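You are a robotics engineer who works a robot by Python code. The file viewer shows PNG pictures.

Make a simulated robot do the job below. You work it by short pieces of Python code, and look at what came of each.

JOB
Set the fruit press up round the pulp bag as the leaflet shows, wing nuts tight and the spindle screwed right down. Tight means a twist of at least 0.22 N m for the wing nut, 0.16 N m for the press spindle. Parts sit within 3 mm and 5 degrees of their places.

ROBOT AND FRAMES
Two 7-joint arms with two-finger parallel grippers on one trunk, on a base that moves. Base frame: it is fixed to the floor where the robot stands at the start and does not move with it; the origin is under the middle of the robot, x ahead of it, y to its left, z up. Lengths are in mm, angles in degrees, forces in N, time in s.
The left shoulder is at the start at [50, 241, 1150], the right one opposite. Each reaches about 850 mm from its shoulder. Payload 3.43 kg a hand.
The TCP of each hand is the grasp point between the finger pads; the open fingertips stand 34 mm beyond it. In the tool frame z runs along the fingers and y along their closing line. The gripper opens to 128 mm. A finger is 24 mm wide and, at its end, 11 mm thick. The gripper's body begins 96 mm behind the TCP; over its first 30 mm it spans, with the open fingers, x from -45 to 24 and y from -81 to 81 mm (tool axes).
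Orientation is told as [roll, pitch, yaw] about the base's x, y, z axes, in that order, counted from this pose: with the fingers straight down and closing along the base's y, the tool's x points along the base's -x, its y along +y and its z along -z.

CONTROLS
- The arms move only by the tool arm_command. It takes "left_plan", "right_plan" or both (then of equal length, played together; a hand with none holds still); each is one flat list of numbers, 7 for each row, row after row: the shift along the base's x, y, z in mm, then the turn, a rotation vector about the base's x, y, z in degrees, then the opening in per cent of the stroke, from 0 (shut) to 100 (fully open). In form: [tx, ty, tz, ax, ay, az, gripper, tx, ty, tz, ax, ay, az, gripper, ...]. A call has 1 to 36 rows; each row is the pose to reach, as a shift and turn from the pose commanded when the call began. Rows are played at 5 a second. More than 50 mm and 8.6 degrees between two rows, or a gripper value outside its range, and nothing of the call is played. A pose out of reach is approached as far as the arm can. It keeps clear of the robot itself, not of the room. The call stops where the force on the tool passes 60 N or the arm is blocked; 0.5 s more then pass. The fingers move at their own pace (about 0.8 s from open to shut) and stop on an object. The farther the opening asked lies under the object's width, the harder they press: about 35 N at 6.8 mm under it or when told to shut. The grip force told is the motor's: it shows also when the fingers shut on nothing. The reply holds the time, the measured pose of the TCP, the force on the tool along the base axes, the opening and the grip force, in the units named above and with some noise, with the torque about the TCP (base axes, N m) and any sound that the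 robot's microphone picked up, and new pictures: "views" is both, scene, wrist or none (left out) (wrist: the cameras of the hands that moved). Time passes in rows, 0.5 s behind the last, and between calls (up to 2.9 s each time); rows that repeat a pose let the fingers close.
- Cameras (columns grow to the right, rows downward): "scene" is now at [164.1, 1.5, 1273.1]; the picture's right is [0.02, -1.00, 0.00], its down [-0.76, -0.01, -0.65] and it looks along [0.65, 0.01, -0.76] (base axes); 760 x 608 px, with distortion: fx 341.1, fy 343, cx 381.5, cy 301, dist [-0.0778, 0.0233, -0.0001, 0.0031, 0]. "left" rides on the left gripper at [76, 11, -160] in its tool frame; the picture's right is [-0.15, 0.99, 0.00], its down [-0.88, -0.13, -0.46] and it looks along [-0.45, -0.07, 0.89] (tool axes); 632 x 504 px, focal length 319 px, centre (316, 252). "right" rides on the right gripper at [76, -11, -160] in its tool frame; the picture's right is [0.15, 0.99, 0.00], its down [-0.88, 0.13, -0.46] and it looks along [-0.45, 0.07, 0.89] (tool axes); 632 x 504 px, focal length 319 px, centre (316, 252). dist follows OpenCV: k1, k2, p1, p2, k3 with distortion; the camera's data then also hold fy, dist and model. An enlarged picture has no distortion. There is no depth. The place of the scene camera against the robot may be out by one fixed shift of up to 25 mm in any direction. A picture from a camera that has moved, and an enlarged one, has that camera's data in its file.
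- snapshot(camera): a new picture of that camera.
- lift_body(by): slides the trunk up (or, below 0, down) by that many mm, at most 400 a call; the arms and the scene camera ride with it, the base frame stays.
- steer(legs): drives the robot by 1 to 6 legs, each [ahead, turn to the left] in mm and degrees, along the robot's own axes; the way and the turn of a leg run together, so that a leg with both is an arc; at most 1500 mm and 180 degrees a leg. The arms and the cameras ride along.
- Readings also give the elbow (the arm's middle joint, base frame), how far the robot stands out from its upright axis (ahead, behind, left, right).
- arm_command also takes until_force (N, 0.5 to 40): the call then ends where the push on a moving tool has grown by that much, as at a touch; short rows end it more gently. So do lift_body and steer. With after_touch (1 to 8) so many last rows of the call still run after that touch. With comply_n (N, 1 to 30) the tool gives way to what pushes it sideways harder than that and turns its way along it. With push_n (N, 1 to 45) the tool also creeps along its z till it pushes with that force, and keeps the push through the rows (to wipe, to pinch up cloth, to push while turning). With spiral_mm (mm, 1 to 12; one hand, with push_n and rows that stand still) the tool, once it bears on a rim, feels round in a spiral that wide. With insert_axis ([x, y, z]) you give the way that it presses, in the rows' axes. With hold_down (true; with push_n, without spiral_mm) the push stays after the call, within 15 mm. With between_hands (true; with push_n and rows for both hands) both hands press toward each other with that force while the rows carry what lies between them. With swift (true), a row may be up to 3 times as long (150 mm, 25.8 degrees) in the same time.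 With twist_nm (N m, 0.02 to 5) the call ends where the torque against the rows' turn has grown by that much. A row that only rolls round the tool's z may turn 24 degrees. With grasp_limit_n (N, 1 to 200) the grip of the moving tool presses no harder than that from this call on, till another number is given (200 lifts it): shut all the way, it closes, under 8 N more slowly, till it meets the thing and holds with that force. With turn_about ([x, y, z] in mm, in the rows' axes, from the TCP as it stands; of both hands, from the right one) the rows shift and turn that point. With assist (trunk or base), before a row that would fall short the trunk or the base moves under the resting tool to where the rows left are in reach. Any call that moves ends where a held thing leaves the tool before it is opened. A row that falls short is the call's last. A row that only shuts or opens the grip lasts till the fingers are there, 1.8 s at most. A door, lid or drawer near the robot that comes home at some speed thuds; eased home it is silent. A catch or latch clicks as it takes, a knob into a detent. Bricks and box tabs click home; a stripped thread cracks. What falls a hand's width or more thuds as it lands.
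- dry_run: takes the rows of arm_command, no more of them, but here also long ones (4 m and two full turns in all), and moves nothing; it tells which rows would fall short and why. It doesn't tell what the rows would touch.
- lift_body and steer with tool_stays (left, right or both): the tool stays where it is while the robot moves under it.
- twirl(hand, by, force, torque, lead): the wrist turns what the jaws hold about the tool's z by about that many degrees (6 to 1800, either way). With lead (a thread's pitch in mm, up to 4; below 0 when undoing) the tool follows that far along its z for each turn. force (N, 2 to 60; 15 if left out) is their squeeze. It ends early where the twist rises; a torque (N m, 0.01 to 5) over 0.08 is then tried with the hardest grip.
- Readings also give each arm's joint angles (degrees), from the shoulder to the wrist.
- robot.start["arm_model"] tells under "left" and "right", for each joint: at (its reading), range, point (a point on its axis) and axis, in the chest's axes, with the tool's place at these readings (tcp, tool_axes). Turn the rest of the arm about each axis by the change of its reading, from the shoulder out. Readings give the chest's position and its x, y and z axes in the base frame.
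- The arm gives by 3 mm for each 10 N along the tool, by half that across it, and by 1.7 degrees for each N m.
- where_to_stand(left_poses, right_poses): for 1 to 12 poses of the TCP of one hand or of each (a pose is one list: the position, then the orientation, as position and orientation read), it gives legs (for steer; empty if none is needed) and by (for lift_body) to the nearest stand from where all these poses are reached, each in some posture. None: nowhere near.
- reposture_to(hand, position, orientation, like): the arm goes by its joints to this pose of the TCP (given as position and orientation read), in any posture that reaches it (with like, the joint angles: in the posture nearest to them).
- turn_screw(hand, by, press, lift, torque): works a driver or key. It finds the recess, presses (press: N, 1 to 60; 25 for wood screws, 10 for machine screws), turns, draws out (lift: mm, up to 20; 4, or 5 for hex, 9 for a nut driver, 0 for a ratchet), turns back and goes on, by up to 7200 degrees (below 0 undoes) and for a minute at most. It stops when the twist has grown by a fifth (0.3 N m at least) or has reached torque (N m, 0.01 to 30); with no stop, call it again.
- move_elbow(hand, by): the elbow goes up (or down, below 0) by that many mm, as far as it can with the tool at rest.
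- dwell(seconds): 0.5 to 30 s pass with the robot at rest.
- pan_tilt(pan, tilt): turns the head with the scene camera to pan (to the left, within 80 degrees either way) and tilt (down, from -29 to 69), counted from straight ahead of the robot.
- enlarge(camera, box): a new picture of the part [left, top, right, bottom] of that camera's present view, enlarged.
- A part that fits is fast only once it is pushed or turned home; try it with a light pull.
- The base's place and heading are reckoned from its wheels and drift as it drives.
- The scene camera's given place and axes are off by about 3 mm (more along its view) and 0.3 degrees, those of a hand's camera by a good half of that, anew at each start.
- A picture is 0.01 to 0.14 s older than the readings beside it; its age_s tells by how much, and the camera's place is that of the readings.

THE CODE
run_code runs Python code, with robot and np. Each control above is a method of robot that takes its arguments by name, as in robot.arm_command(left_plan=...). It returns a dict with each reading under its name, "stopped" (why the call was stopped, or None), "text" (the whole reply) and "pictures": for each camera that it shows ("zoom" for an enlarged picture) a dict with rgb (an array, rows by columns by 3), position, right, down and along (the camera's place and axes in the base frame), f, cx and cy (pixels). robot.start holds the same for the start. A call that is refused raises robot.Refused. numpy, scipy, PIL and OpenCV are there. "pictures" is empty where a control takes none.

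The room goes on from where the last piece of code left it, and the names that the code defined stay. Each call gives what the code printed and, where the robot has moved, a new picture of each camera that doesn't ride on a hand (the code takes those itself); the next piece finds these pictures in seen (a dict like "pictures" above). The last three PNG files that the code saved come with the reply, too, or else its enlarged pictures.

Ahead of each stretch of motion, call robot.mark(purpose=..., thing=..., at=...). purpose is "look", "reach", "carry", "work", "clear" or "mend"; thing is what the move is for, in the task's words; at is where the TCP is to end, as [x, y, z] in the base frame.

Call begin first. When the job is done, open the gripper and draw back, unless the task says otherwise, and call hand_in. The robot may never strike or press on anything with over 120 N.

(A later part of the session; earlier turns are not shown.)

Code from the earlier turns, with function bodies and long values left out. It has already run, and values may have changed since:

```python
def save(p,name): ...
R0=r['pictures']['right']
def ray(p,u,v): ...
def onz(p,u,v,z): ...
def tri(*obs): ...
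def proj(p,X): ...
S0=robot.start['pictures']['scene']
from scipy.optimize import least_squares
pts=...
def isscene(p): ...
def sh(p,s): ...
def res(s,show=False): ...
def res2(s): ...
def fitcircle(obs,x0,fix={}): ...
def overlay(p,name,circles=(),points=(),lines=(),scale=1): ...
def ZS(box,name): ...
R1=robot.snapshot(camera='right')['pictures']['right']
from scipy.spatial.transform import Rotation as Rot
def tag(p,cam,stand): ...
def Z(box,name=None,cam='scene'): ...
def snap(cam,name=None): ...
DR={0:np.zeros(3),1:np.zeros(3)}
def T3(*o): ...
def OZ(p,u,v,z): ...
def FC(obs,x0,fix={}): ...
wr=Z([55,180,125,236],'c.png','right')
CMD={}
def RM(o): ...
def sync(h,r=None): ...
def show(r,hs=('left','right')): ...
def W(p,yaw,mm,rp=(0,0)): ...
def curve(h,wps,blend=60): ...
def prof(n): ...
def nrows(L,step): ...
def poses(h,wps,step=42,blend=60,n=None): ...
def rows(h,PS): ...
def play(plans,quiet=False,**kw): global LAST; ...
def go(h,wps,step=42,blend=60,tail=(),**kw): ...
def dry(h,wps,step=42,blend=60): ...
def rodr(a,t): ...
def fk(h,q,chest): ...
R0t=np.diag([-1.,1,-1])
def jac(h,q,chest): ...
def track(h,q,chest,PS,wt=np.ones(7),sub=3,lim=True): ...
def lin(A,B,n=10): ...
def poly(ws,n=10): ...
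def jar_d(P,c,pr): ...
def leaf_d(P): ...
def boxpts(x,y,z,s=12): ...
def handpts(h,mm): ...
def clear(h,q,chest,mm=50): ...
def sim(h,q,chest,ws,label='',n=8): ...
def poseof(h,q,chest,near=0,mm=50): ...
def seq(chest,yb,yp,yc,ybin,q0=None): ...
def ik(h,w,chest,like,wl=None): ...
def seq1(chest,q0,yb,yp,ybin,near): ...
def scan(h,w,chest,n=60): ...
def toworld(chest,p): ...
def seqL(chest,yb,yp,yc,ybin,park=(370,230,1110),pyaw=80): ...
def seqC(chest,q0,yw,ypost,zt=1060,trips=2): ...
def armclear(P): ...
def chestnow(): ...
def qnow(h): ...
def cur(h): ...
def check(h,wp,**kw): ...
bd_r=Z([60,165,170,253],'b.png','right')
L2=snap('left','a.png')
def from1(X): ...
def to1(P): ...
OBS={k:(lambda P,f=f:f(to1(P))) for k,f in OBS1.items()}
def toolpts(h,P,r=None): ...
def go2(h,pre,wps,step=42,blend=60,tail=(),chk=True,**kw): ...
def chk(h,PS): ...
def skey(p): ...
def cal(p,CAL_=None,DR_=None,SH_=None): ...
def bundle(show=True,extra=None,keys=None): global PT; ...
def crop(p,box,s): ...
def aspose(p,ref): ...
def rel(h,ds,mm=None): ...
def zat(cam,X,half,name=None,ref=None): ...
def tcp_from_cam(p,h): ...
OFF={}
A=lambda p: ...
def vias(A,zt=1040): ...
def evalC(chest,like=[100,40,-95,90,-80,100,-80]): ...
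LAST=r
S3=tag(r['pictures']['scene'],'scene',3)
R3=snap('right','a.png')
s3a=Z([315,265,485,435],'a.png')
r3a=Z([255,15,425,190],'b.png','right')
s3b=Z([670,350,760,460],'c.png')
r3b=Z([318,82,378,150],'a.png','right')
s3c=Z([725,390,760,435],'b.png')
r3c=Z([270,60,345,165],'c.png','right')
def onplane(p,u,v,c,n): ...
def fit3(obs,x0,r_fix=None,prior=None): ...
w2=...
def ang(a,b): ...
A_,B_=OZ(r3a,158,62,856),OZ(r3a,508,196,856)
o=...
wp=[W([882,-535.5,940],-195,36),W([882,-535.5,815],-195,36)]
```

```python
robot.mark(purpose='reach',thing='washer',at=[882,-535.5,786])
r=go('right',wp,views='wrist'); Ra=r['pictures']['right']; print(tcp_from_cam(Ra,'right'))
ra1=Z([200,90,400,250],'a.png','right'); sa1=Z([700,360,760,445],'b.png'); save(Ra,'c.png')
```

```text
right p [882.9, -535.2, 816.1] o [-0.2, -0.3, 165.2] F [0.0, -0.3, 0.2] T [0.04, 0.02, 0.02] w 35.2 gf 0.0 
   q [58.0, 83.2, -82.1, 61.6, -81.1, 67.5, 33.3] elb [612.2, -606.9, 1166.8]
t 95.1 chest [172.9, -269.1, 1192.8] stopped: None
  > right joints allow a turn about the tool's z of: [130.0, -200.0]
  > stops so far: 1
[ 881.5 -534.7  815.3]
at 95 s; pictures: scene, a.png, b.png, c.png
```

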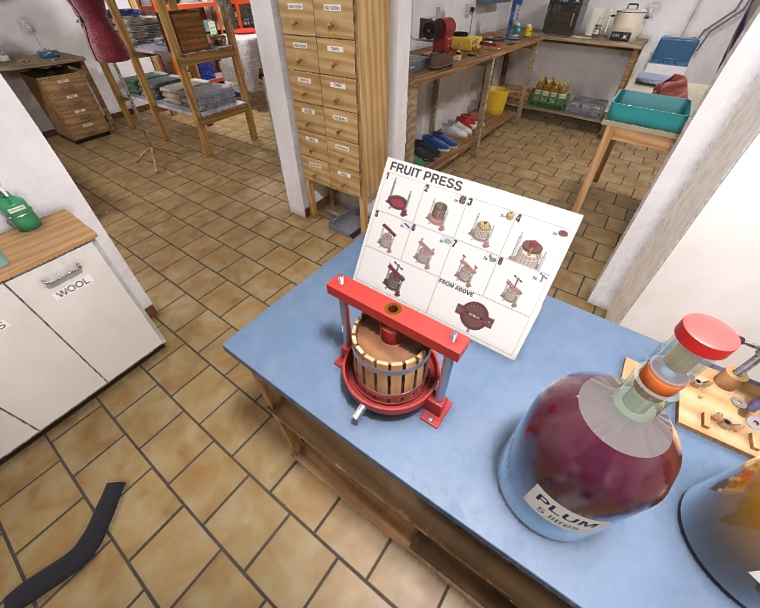

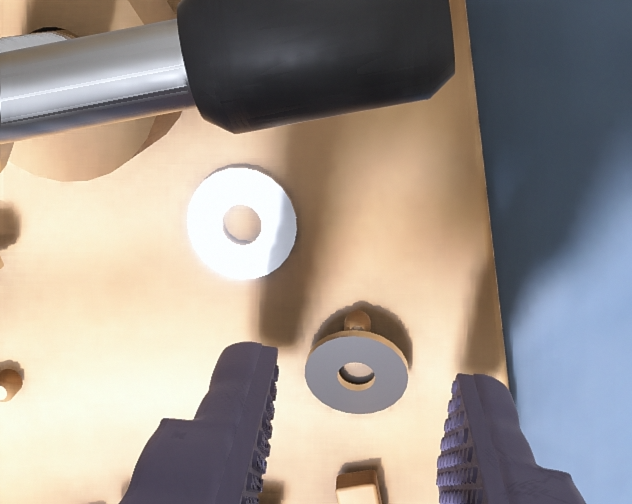

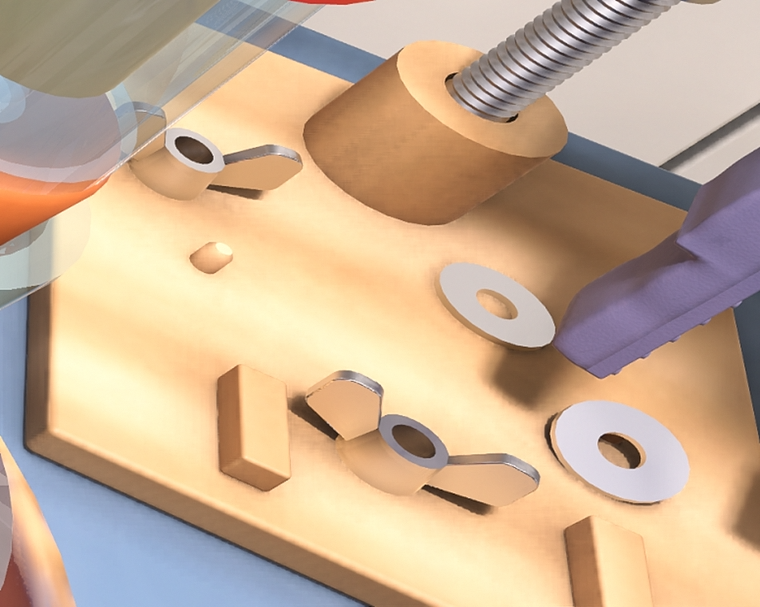

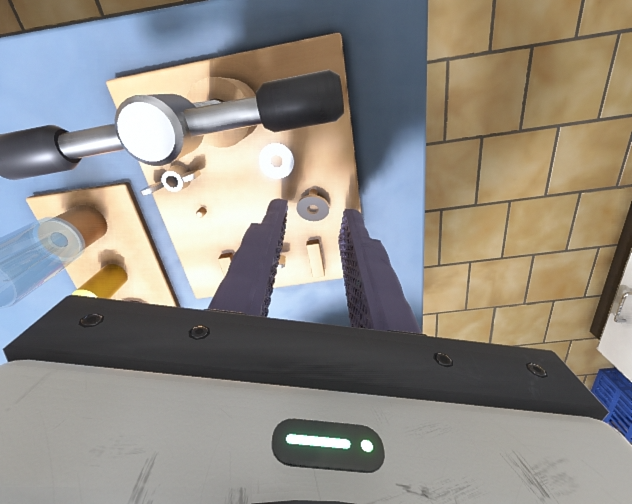

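```python
pts['w1']+=[(ra1,356.5,374)]; pts['w2']+=[(ra1,242,224)]; pts['peg']+=[(ra1,0,393)]; pts['sp']+=[(Ra,145,131)]; pts['n2']+=[(Ra,171,181.5)]; pts['bc3']+=[(Ra,340,34)]
bundle(keys=['w1','w2','peg','sp','n2','n1','bc3','postL','postR'])
w1=fit3([(ra1,[(305,371),(408,377),(358,413),(356,335)]),(r3b,[(253,392),(380,390),(316,454),(318,331)]),(sa1,[(556,437),(603,401),(689,470),(640,502)]),(wr,[(100,235),(155,181),(235,245),(175,295)])],[882,-535,756,-.3,0,12])
def toolframe(p,h):
    # tool pose from the camera's data
    if h not in CR: raise KeyError
    return tcp_from_cam(p,h),A(p).T@CR[h]
CR={'right':A(R0)@RM([0,0.1,0]).as_matrix()@R0t}
CR['right']=Rot.from_matrix([A(p)@RM(o).as_matrix()@R0t for p,o in ((R0,[0,.1,0]),(R1,[.1,0,18.8]),(bd_r,[.2,0,18.8]),(Ra,[-.2,-.3,165.2]),(R3,[.1,-.1,-165.9]))]).mean().as_matrix()
t,R=toolframe(Ra,'right'); print(t,Rot.from_matrix(R@R0t).as_euler('xyz',degrees=True))
def ray_tool(p,u,v,t,R,axis,val):
    o,d=ray(cal(p),u,v); o=R.T@(o-t); d=R.T@d; return o+d*(val-o[axis])/d[axis]
for xx in (-12,-10,-8): print('scene corner',ray_tool(sa1,603,377,t,R,0,xx))
for zz in (30,32,34): print('hand cam corners',ray_tool(ra1,277,347,t,R,2,zz),ray_tool(ra1,457,374,t,R,2,zz),ray_tool(ra1,441,455,t,R,2,zz))
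```

```text
postR [575.4 -60.5 964.2] [0.  0.5 0.5 0.5 0.3 0.2 0.1 0.1 0.1 0.1]
postL [568.9 139.  964. ] [0.4 0.5 0.2 0.2 0.2 0.1 0.1 0.4]
peg [ 886.9 -452.2  759.2] [0.6 0.5 0.3 0.7 0.5 0.3 0.2 0.3 0.1]
n2 [ 913.6 -442.1  764.3] [0.2 0.4 0.2 0.4 0.3 0.2 0.4]
n1 [ 847.7 -489.6  764.1] [0.3 0.2 0.2 0.3 0.2 0.4]
w2 [ 917.4 -513.1  754.1] [0.1 0.4 0.1 0.3 0.3 0.1 0.1]
w1 [ 881.8 -534.3  758.2] [0.2 0.2 0.1 0.3 0.2 0.4 0.2]
sp [ 952.9 -490.   869. ] [0.  0.8 0.4 0.2]
bc3 [ 985.5 -561.9  752. ] [0.2 0.3 0.4]
{'scene': [-0.86, 0.57, -0.83, -0.12, 0.17, 0.22, 0.0], 'left': [-1.66, 0.28, 2.37, -0.07, 0.02, -0.08, -0.0], 'right': [1.48, 0.53, -1.3, 0.08, -0.01, -0.03, 0.0], 'w': [-17.07, 3.8, -7.93]} {0: [18.89, -3.35, -0.62], 1: [17.53, -0.46, -0.34], 2: [7.37, -12.82, -1.44], 3: [0.0, 0.0, 0.0]} 49.069925570692575 148
c [ 881.5 -534.2  758.5] r 11.98 tilt 23.5 high side -17.5 [-0.  -0.3 -0.2  0.3  0.1 -0.   0.3 -0.4 -0.2 -0.  -0.1  0.   0.2 -0.1
  0.3  0.2]
[ 881.5 -534.7  815.3] [ -0.1  -0.3 165.2]
scene corner [-12.  -18.3  30.7]
scene corner [-10.  -17.7  32.3]
scene corner [ -8.  -17.1  33.9]
hand cam corners [ 13.3 -18.   30. ] [13.  18.3 30. ] [-5.  18.4 30. ]
hand cam corners [ 12.6 -18.1  32. ] [12.3 18.6 32. ] [-5.8 18.7 32. ]
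hand cam corners [ 11.9 -18.2  34. ] [11.6 18.9 34. ] [-6.7 18.9 34. ]
at 95 s; pictures: none, as the robot has not moved
```

```python
CMD['right']['p']=(t+np.array(r['right_position'])+CMD['right']['p'])/3
gW=np.array([881.7,-534.3,787.3])
r=play({'right':[W([gW[0],gW[1],z],-197,35) for z in (810,805,800,795,791,788.5,787.3)]},until_force=4)
rb0=snap('right'); print(toolframe(rb0,'right')[0])
rb1=Z([240,140,390,260],'a.png','right'); sb1=Z([715,390,760,445],'b.png')
```

```text
right p [880.2, -534.5, 788.2] o [0.1, -0.1, 162.9] F [-0.4, 0.0, 0.3] T [0.0, -0.02, -0.01] w 35.2 gf 0.1 
   q [55.0, 80.6, -83.1, 58.9, -79.7, 63.6, 34.8] elb [617.3, -597.7, 1153.4]
t 96.8 chest [172.9, -269.1, 1192.8] stopped: None
  > right joints allow a turn about the tool's z of: [130.0, -200.0]
  > stops so far: 1
[ 880.9 -534.1  786.3]
at 97 s; pictures: scene, a.png, b.png
```

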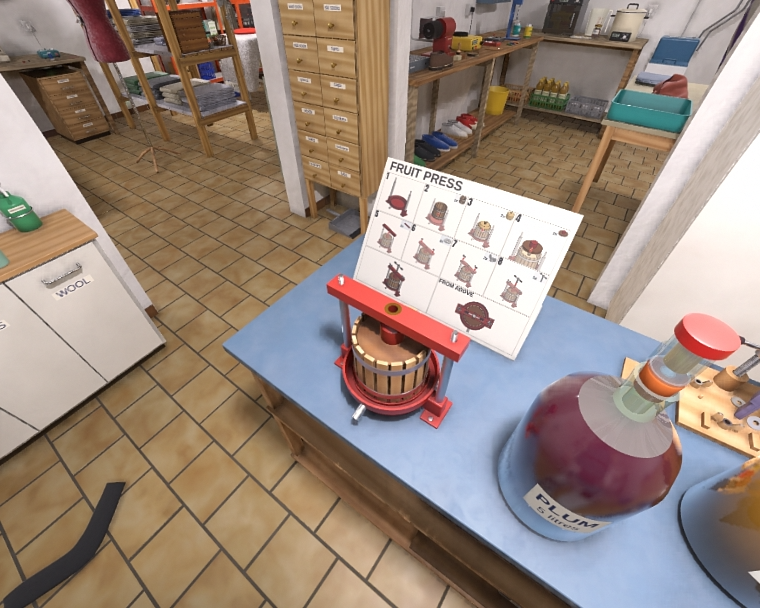

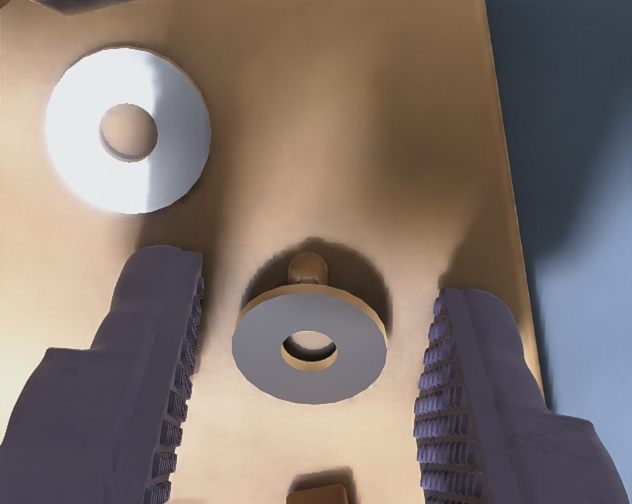

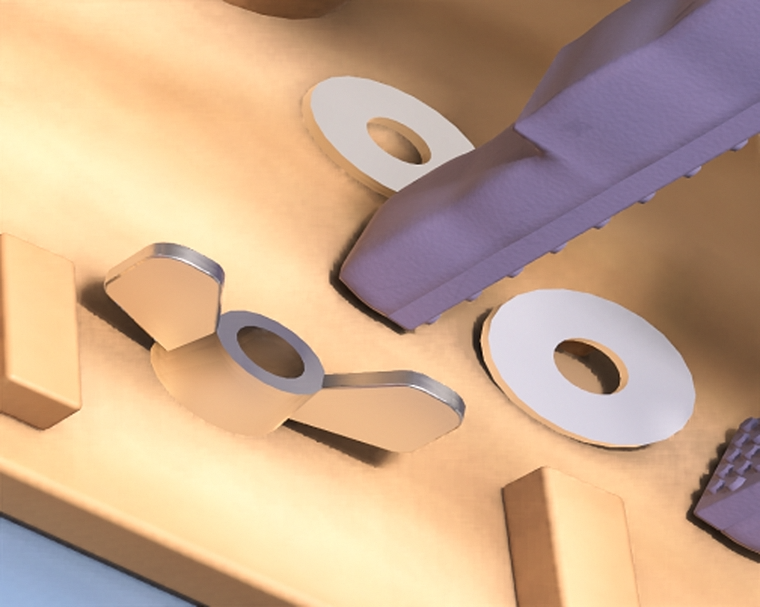

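```python
r=play({'right':rel('right',[(0,0,0)]*3,mm=0)},grasp_limit_n=12)
rb2=Z([240,140,390,260],'a.png','right'); sb2=Z([715,390,760,445],'b.png')
```

```text
right p [880.1, -534.5, 788.1] o [0.1, -0.1, 162.9] F [0.3, -0.1, -0.3] T [0.0, -0.01, -0.02] w 22.8 gf 9.2 
   q [55.0, 80.6, -83.1, 58.8, -79.7, 63.6, 34.8] elb [617.3, -597.7, 1153.4]
t 98.6 chest [172.8, -269.1, 1192.8] stopped: None
  > left_mean force: [-0.05, 0.19, 0.25]
  > right_mean force: [-0.04, 0.06, 0.08]
  > right joints allow a turn about the tool's z of: [130.0, -200.0]
  > stops so far: 1
at 99 s; pictures: scene, a.png, b.png
```

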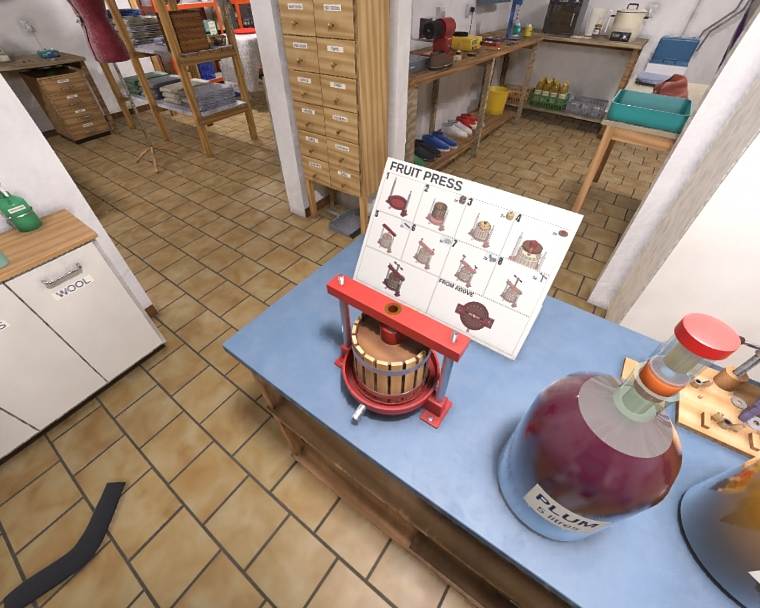

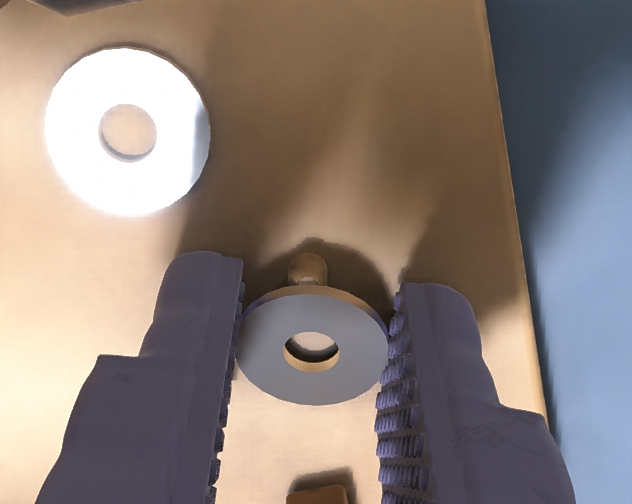

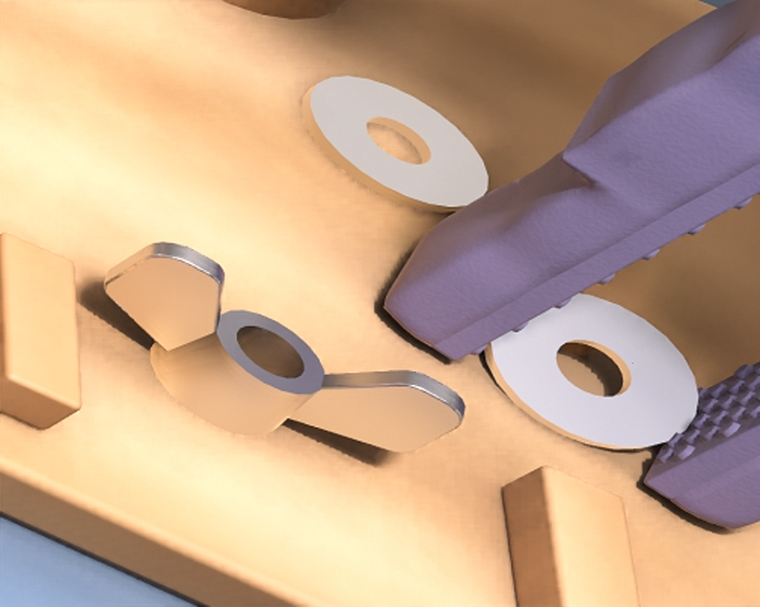

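```python
t,R=toolframe(rb2,'right')
w=fit3([(rb2,[(235,343),(389,352),(313,293),(310,405)]),(sb2,[(491,333),(697,404),(626,447),(540,414),(655,325)])],[882,-535,758,-.3,0,12],12)
print(T3((rb2,312.5,352),(sb2,594,368)))
wt=R.T@(w[:3]-t); nt=R.T@np.array([w[3],w[4],1])/np.linalg.norm([w[3],w[4],1]); print(wt,nt*100)
def TM(o): return RM(o).as_matrix()@R0t
o1=np.array([0,-23,-150.]); print(TM(o1)@nt*100)
hov=PT['postR']+[0,0,9]-TM(o1)@wt; print(hov)
wp=[W([880,-534,930],-197,0),W([868,-330,1010],-180,0,(0,-6)),W([735,-100,1040],-160,0,(0,-18)),W(hov+[0,0,38],-150,0,(0,-23)),W(hov,-150,0,(0,-23))]
check('right',wp,blend=[50,80,70,18],step=40)
```

```text
c [ 881.4 -534.4  758.5] r 12.00 tilt 23.3 high side -14.6 [-0.1 -0.4  0.1 -0.  -0.   0.1  0.2 -0.   0.1 -0. ]
(array([ 881.3, -534.5,  758.4]), [0.12309829393950228, 0.1230982939394828])
[ 0.6  0.2 27.7] [-39.4   1.6 -91.9]
[  0.5  -1.5 100. ]
[584.2 -55.2 998.9]
sim q [ 83.  25. -74.  78. -78. 111.  69.] elb [ 661. -305. 1161.] err 1.5 margin [ 82.  48.  64.  58.  70.   0. 102.] [(('hand', 'postR'), 4), (('up', 'lock'), 11), (('hand', 'spindle'), 33)]
23 rows: every row is in reach
at 99 s; pictures: scene
```

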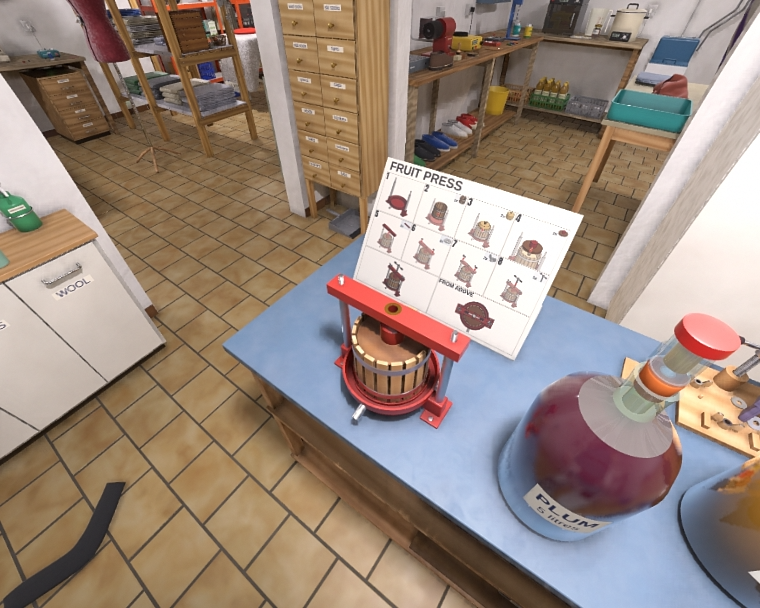

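```python
cp=Z([665,300,760,376],'a.png')
print(T3((R1,193,162),(S0,614,119),(L2,321,69),(S3,711,331)), from1([561,-270,1113]))
def simfrom(q0,chest,wp,**kw):
    CM0=dict(CMD['right']); s=poseof('right',q0,chest,CMD['right']['o'][2],23)
    CMD['right']=dict(p=s[:3],o=s[3:6],g=s[6]); PS=poses('right',wp,**kw); CMD['right']=CM0
    return sim('right',q0,chest,[s]+list(PS),'sim',n=1)
ch=chestnow()
simfrom(qnow('right'),[ch[0],ch[1],ch[2]+30,ch[3]],wp,blend=[50,80,70,18])
qe,e=ik('right',poseof('right',qnow('right'),ch),ch,[88,75,-128,59,-66,58,32]); print(qe,e,fk('right',qe,ch)[2][3])
simfrom(qe,ch,wp,blend=[50,80,70,18])
simfrom(qe,[ch[0],ch[1],ch[2]+30,ch[3]],wp,blend=[50,80,70,18])
print(LAST['trunk travel left (down, up)'])
```

```text
(array([ 575. , -267.5, 1112.6]), [2.3122682861615163, 2.018284965883205, 1.4712312366300904, 0.8402596250459182]) [ 576.7 -270.5 1113. ]
sim q [ 78.  25. -72.  78. -82. 110.  68.] elb [ 658. -306. 1168.] err 0.2 margin [ 86.  47.  64.  58.  71.   1. 103.] [(('hand', 'postR'), 4), (('up', 'lock'), 21), (('fore', 'lock'), 35)]
[  89.2   78.9 -128.1   58.8  -67.5   57.4   32.7] 0.002234158798752414 [ 630.1 -586.4 1179.3]
sim q [ 102.   25. -105.   78.  -56.   94.   62.] elb [ 658. -308. 1250.] err 0.2 margin [ 58.  48.  19.  58.  77.  14. 110.] [(('hand', 'postR'), 4), (('hand', 'spindle'), 33), (('fore', 'apple'), 53)]
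sim q [ 100.   25. -108.   78.  -57.   90.   61.] elb [ 659. -305. 1269.] err 0.2 margin [ 60.  48.  19.  58.  79.  18. 111.] [(('hand', 'postR'), 4), (('hand', 'spindle'), 41), (('fore', 'apple'), 78)]
[-364.0, 37.0]
at 99 s; pictures: a.png
```

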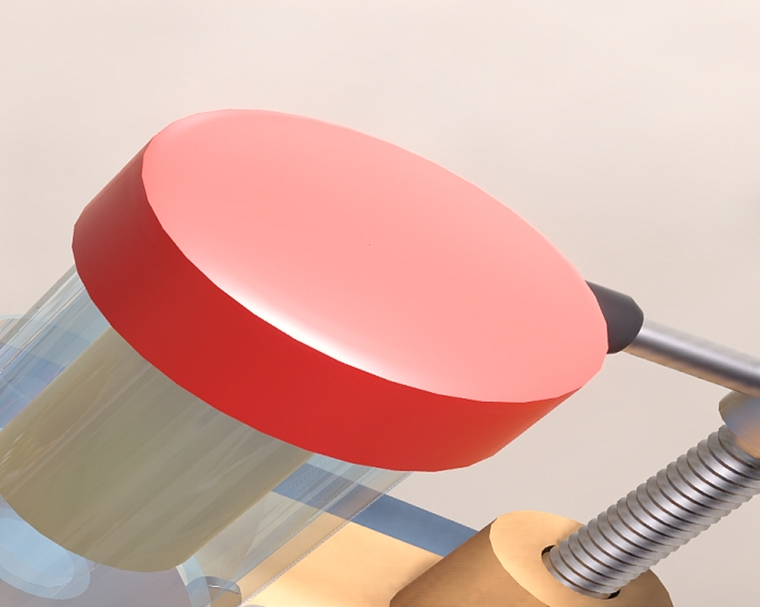

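```python
robot.mark(purpose='carry',thing='washer',at=(hov-[0,0,15]).tolist())
r=robot.move_elbow(hand='right',by=24); LAST=r; show(r,('right',))
rb3=Z([240,140,390,260],'a.png','right')
check('right',wp,blend=[50,80,70,18],step=40)
```

```text
right p [880.4, -534.3, 788.4] o [0.0, -0.1, 162.9] F [-0.6, -0.4, -0.7] T [0.02, 0.04, -0.02] w 22.8 gf 10.1 
   q [85.9, 79.4, -123.2, 58.8, -69.1, 58.3, 33.0] elb [627.8, -586.4, 1175.6]
t 100.1 chest [172.8, -269.1, 1192.3] stopped: None
  > stops so far: 1
sim q [ 100.   26. -101.   78.  -59.   96.   63.] elb [ 661. -309. 1238.] err 0.2 margin [ 61.  49.  24.  59.  77.  13. 108.] [(('hand', 'postR'), 4), (('hand', 'spindle'), 33), (('fore', 'apple'), 51)]
23 rows: every row is in reach
at 100 s; pictures: scene, a.png
```

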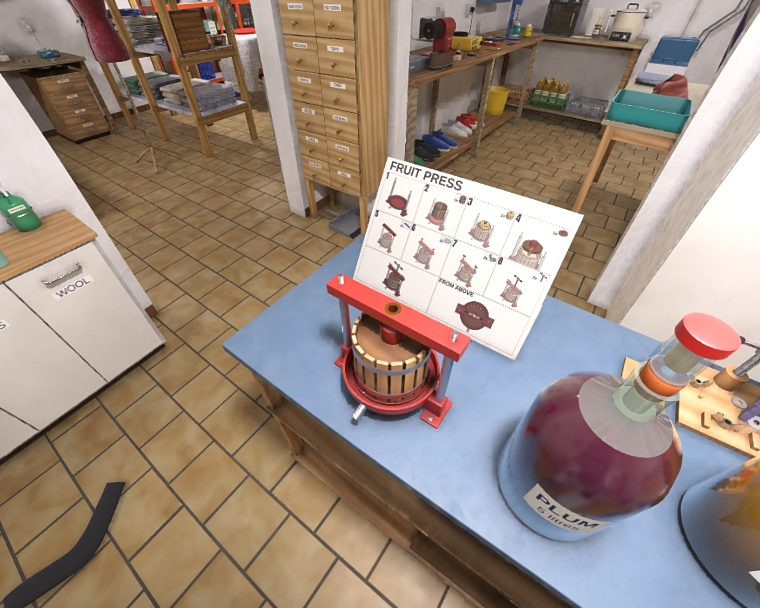

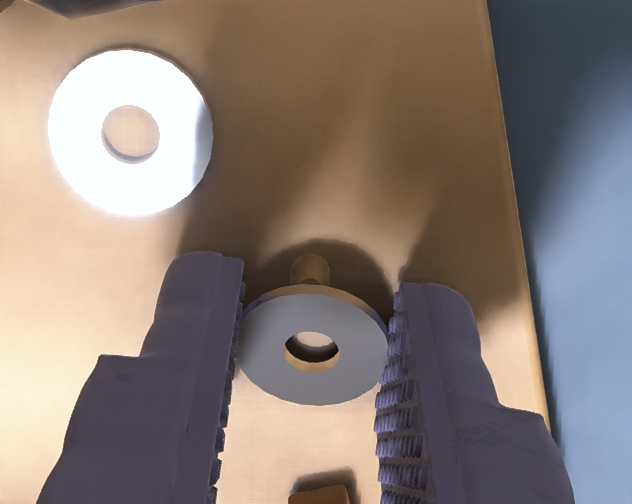

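```python
r=go('right',wp,blend=[50,80,70,18],step=40,tail=[0],views='wrist'); Rc=r['pictures']['right']; save(Rc,'c.png')
rc1=Z([240,140,390,260],'a.png','right'); sc1=zat('scene',PT['postR'],32,'b.png')
print(toolframe(Rc,'right')[0])
```

```text
right p [583.6, -55.4, 1000.7] o [-0.2, -23.0, -149.9] F [0.1, 0.4, -0.2] T [0.0, 0.03, -0.02] w 22.8 gf 10.0 
   q [100.0, 25.9, -101.3, 78.4, -59.2, 95.3, 63.5] elb [660.8, -310.3, 1241.7]
t 105.0 chest [172.8, -269.0, 1192.6] stopped: None
  > right joints allow a turn about the tool's z of: [130.0, -240.0]
  > stops so far: 1
[581.9 -55.  998.5]
at 105 s; pictures: scene, c.png, a.png, b.png
```

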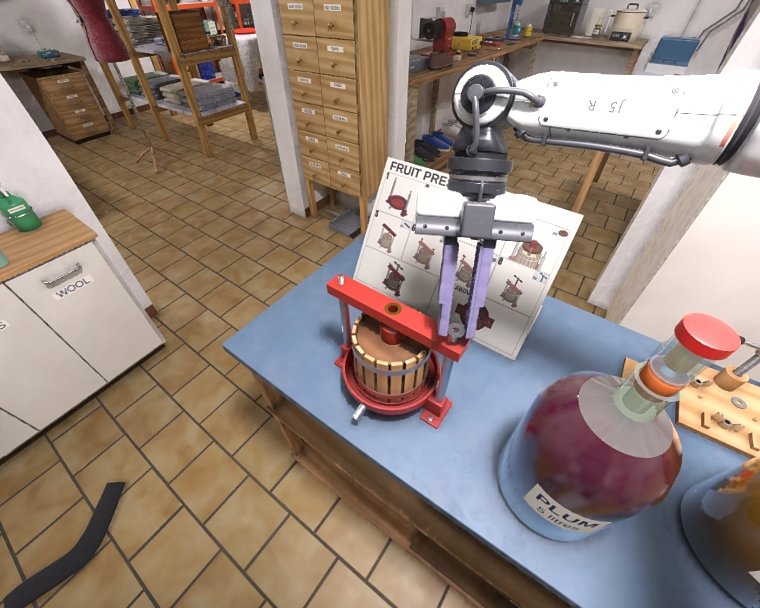

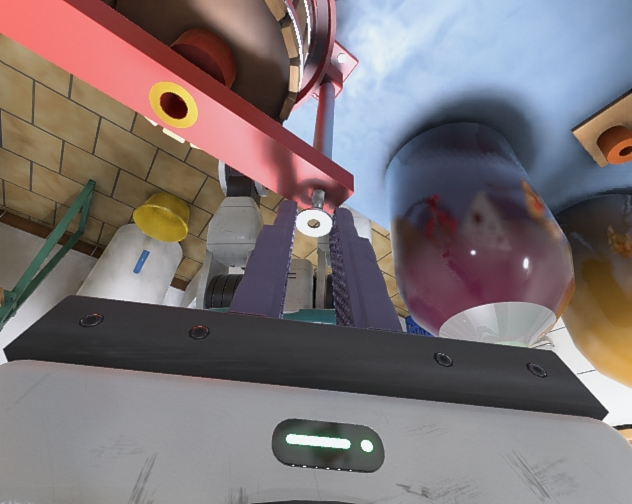

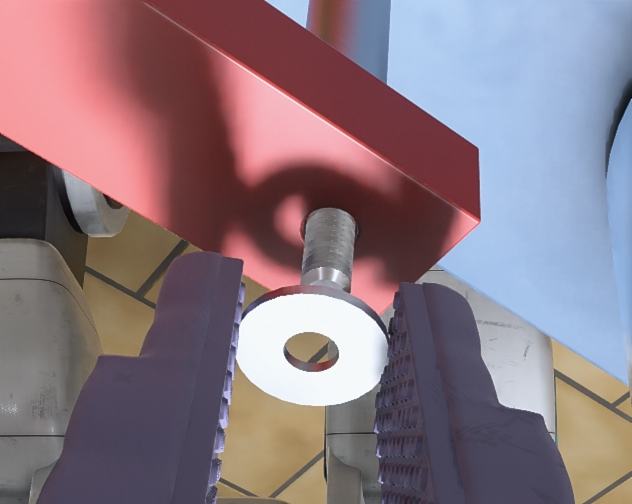

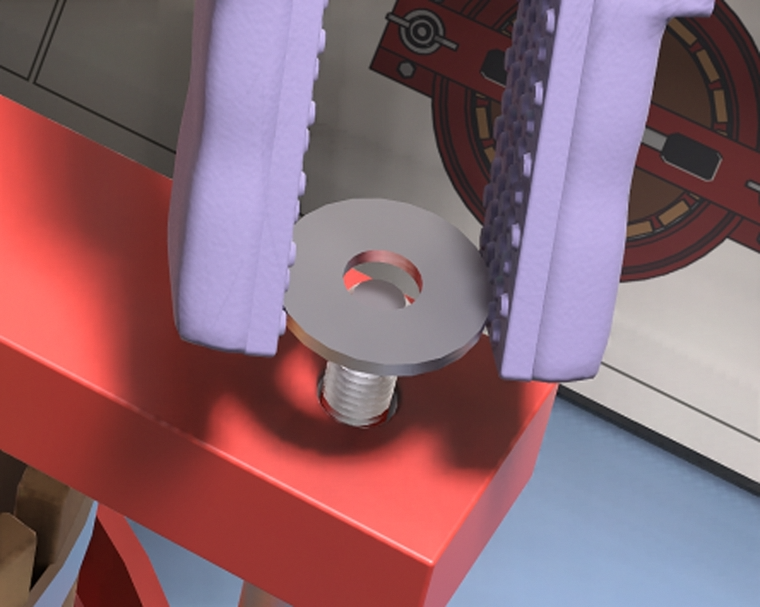

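```python
wc,e1=T3((rc1,312.5,352),(sc1,383.5,280)); st_,e2=T3((rc1,326,294),(sc1,376,302)); hb,e3=T3((rc1,330,228),(sc1,359,395))
print(wc,e1,st_,e2,hb,e3,T3((rc1,326,294),(s3a,576,236)))
w=fit3([(rc1,[(235,343),(389,352),(313,293),(310,405)]),(sc1,[(385,198),(375,364),(320,350),(450,351),(310,215),(465,222)])],[*wc,0,0,12],12)
C=[[*st_,3],[st_[0],st_[1],st_[2]-1,4],[st_[0],st_[1],st_[2]-16,4],[*wc,4.3],[*wc,12]]
overlay(cal(rc1),'a.png',circles=C,scale=1.5); overlay(cal(sc1),'b.png',circles=C)
```

```text
[572.2 -61.2 971.6] [0.40993639571194335, 0.4099363957118945] [576.3 -59.8 962.8] [0.22979097176764351, 0.22979097176759827] [576.  -60.1 946.4] [0.6015236576307432, 0.6015236576308114] (array([576.3, -59.9, 962.7]), [0.3000106953191801, 0.30001069531921853])
c [572.2 -61.1 971.6] r 12.01 tilt 8.8 high side -50.3 [ 0.6 -0.2  0.2 -0.  -0.2 -0.1 -0.1  0.5 -0.1  0.7  0.1]
at 105 s; pictures: a.png, b.png
```

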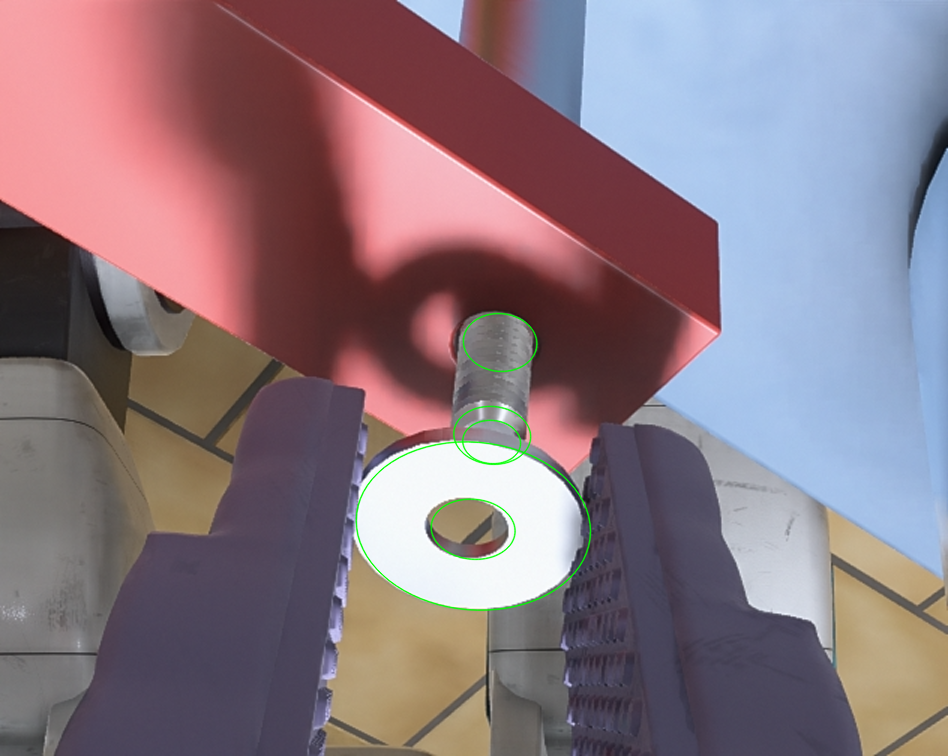

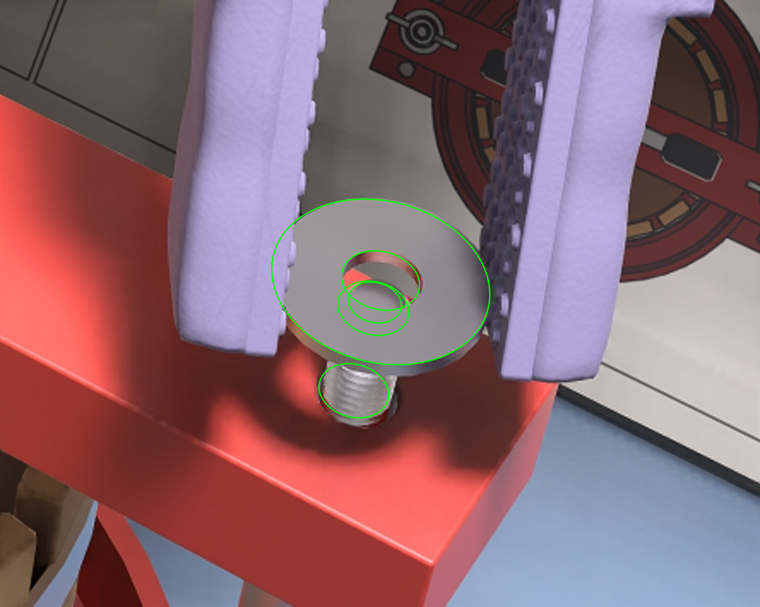

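```python
r=play({'right':rel('right',[(2.8,0.9,-2),(4.1,1.3,-4.5)])})
rc2=Z([240,140,390,260],'a.png','right'); sc2=zat('scene',PT['postR'],32,'b.png')
```

```text
right p [588.1, -53.5, 994.7] o [-0.3, -22.9, -149.8] F [0.8, -0.1, 0.1] T [0.01, -0.02, 0.02] w 22.8 gf 10.3 
   q [99.5, 25.7, -101.5, 77.2, -59.6, 95.3, 62.4] elb [659.3, -305.6, 1237.2]
t 105.7 chest [172.8, -269.1, 1192.6] stopped: None
  > right joints allow a turn about the tool's z of: [130.0, -240.0]
  > stops so far: 1
at 106 s; pictures: scene, a.png, b.png
```

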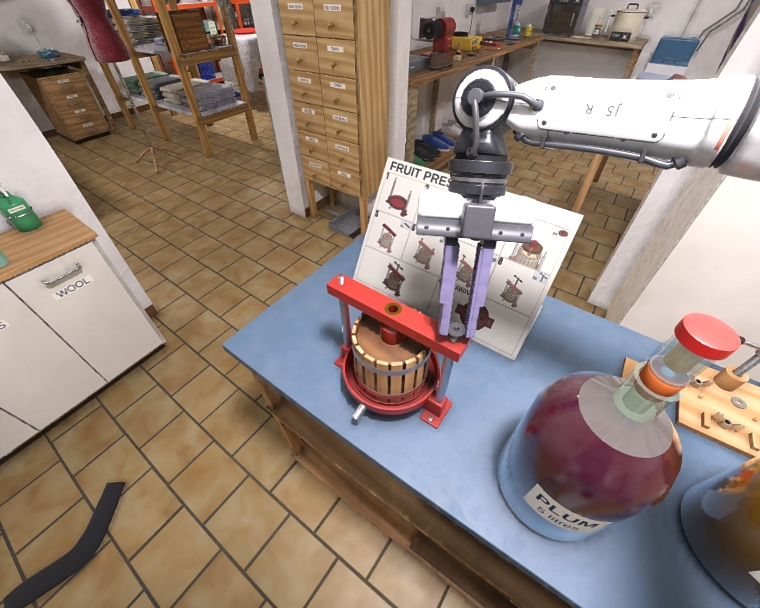

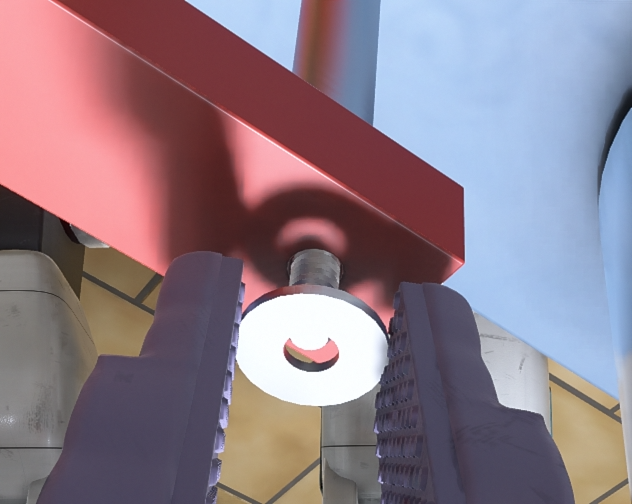

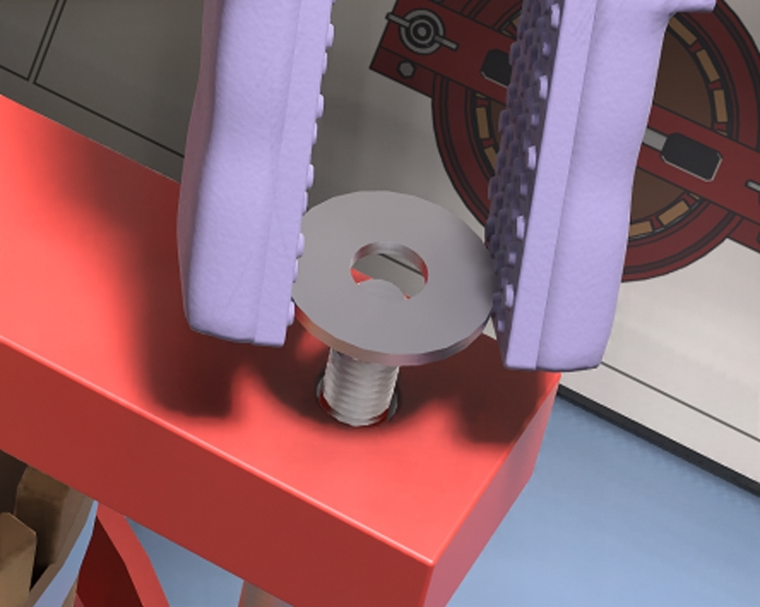

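```python
wc,e1=T3((rc2,312,352),(sc2,389,271.5)); st_,e2=T3((rc2,310.5,336),(sc2,377,302)); hb,e3=T3((rc2,315,269),(sc2,359,395))
print(wc,e1,st_,e2,hb,e3,st_-wc)
```

```text
[576.9 -59.2 967.2] [1.2460030604941856, 1.2460030604940997] [575.9 -59.2 962.8] [1.0999220729712849, 1.099922072971202] [575.4 -59.4 946.6] [1.4276439180485598, 1.4276439180487386] [-1.1  0.  -4.4]
at 106 s; pictures: none, as the robot has not moved
```

```python
r=play({'right':rel('right',[(-0.9,0,-z) for z in (1,2.3,3.6,5,6.5,8,9)])},until_force=2.5)
rc2=Z([240,140,390,260],'a.png','right'); sc2=zat('scene',PT['postR'],32,'b.png')
```

```text
right p [586.1, -54.7, 986.7] o [-0.3, -23.0, -149.9] F [0.0, -0.2, -0.7] T [-0.01, 0.01, 0.01] w 21.8 gf 9.8 
   q [98.7, 25.7, -101.8, 77.5, -60.2, 94.4, 62.4] elb [661.0, -308.3, 1234.0]
t 107.5 chest [172.8, -269.1, 1192.6] stopped: None
  > right joints allow a turn about the tool's z of: [130.0, -240.0]
  > stops so far: 1
at 107 s; pictures: scene, a.png, b.png
```

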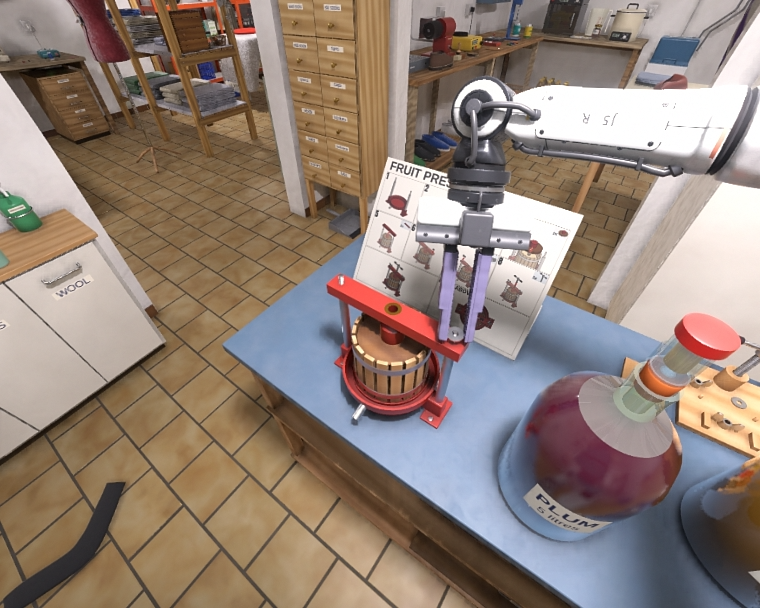

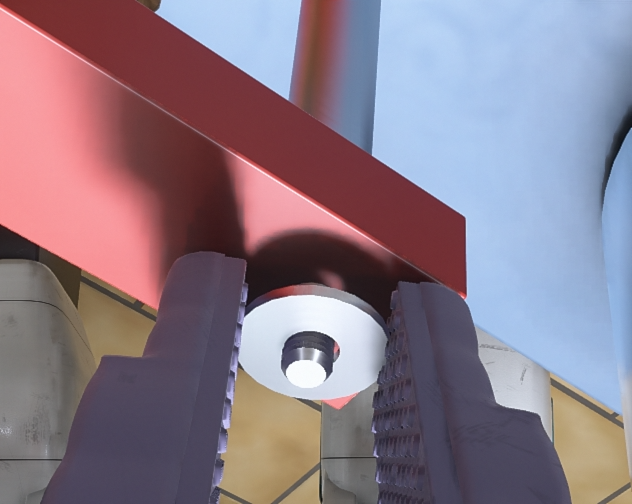

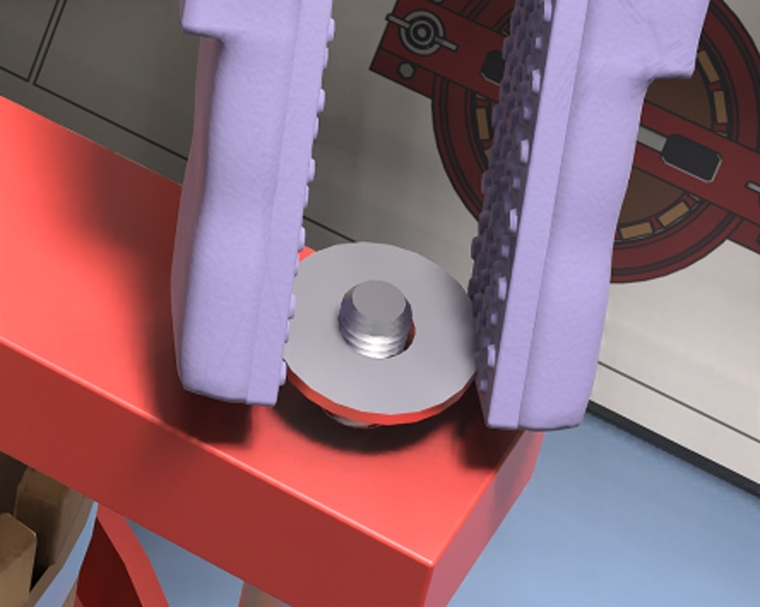

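```python
SPC=np.array([952.5,-490]); hd_=np.array([np.cos(np.radians(94.5)),np.sin(np.radians(94.5)),0])
def seg_d(P,A_,B_):
    t=np.clip((P-A_)@(B_-A_)/((B_-A_)@(B_-A_)),0,1); return np.linalg.norm(P-A_-t[:,None]*(B_-A_),axis=1)
hc=np.array([*SPC,858])
OBS['spindle']=lambda P:np.minimum.reduce([jar_d(P,SPC,[(750,18),(788,18),(789,7),(845,7),(846,13),(869,13)]),seg_d(P,hc-40*hd_,hc+40*hd_)-5,seg_d(P,hc-62*hd_,hc-40*hd_)-9,seg_d(P,hc+40*hd_,hc+62*hd_)-9])
for yaw in (-180,-175,-170,-165,-160):
    print(yaw,[round(float(OBS['spindle'](np.array([916.5,-513.1,z])+handpts('right',33)@TM([0,0,yaw]).T).min()),1) for z in (786,815,860,900)])
q=CMD['right']['p'].copy(); g2=np.array([916.7,-513.1,786])
PS=go2('right',[W(q,-150,34,(0,-23))]*2,[W(q+[14,8,55],-150,34,(0,-23)),W([735,-100,1040],-158,34,(0,-14)),W([870,-330,1010],-166,34,(0,-3)),W([g2[0],g2[1],975],-170,34),W([g2[0],g2[1],915],-170,34)],blend=[22,70,80,30],step=40)
chk('right',PS)
```

```text
-180 [6.4, 6.4, 11.4, 11.4]
-175 [8.1, 8.1, 13.1, 13.1]
-170 [9.5, 9.5, 13.4, 14.5]
-165 [10.4, 11.0, 10.5, 13.4]
-160 [7.7, 8.4, 7.8, 11.4]
sim q [ 100.   80. -113.   57.  -81.   80.    8.] elb [ 629. -588. 1198.] err 0.2 margin [ 61.  47.  34.  55.  78.  14. 110.] [(('hand', 'postR'), 13), (('hand', 'spindle'), 19), (('up', 'lock'), 61)]
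23 every row is in reach
at 107 s; pictures: scene
```

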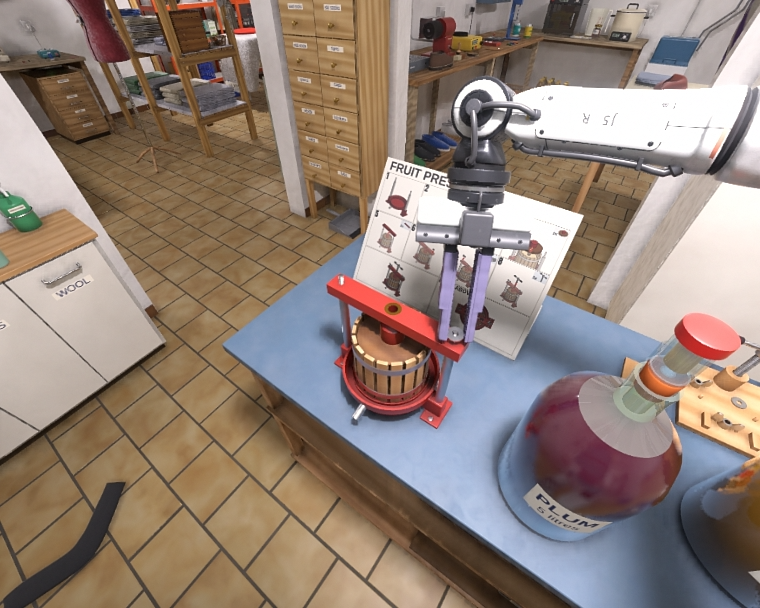

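```python
PS=go2('right',[W(q,-150,34,(0,-23))]*2,[W(q+[14,8,55],-150,34,(0,-23)),W([735,-100,1040],-158,34,(0,-14)),W([870,-330,1010],-166,34,(0,-3)),W([g2[0]-1,g2[1],975],-170,34),W([g2[0],g2[1],806],-170,34)],blend=[22,70,80,30],step=38)
chk('right',PS)
robot.mark(purpose='reach',thing='washer',at=g2.tolist())
r=play({'right':PS},views='wrist'); Rd=r['pictures']['right']; print(toolframe(Rd,'right')[0])
rd1=Z([200,90,400,250],'a.png','right'); sd1=Z([705,370,760,435],'b.png'); sd2=zat('scene',PT['postR'],32,'c.png')
```

```text
sim q [  82.   72. -117.   48.  -67.   64.    3.] elb [ 647. -556. 1169.] err 0.1 margin [ 61.  47.  30.  46.  77.  14. 110.] [(('hand', 'spindle'), 9), (('hand', 'postR'), 13), (('fore', 'apple'), 55)]
27 every row is in reach
right p [915.9, -512.9, 806.2] o [0.0, -0.2, -169.9] F [-0.4, -1.0, 0.0] T [0.0, -0.02, 0.01] w 33.8 gf 0.0 
   q [80.6, 72.3, -114.5, 47.2, -67.9, 64.2, 2.4] elb [648.0, -556.8, 1167.8]
t 113.8 chest [171.5, -269.6, 1193.8] stopped: None
  > right joints allow a turn about the tool's z of: [170.0, -170.0]
  > stops so far: 1
[ 915.5 -513.7  805.4]
at 114 s; pictures: scene, a.png, b.png, c.png
```

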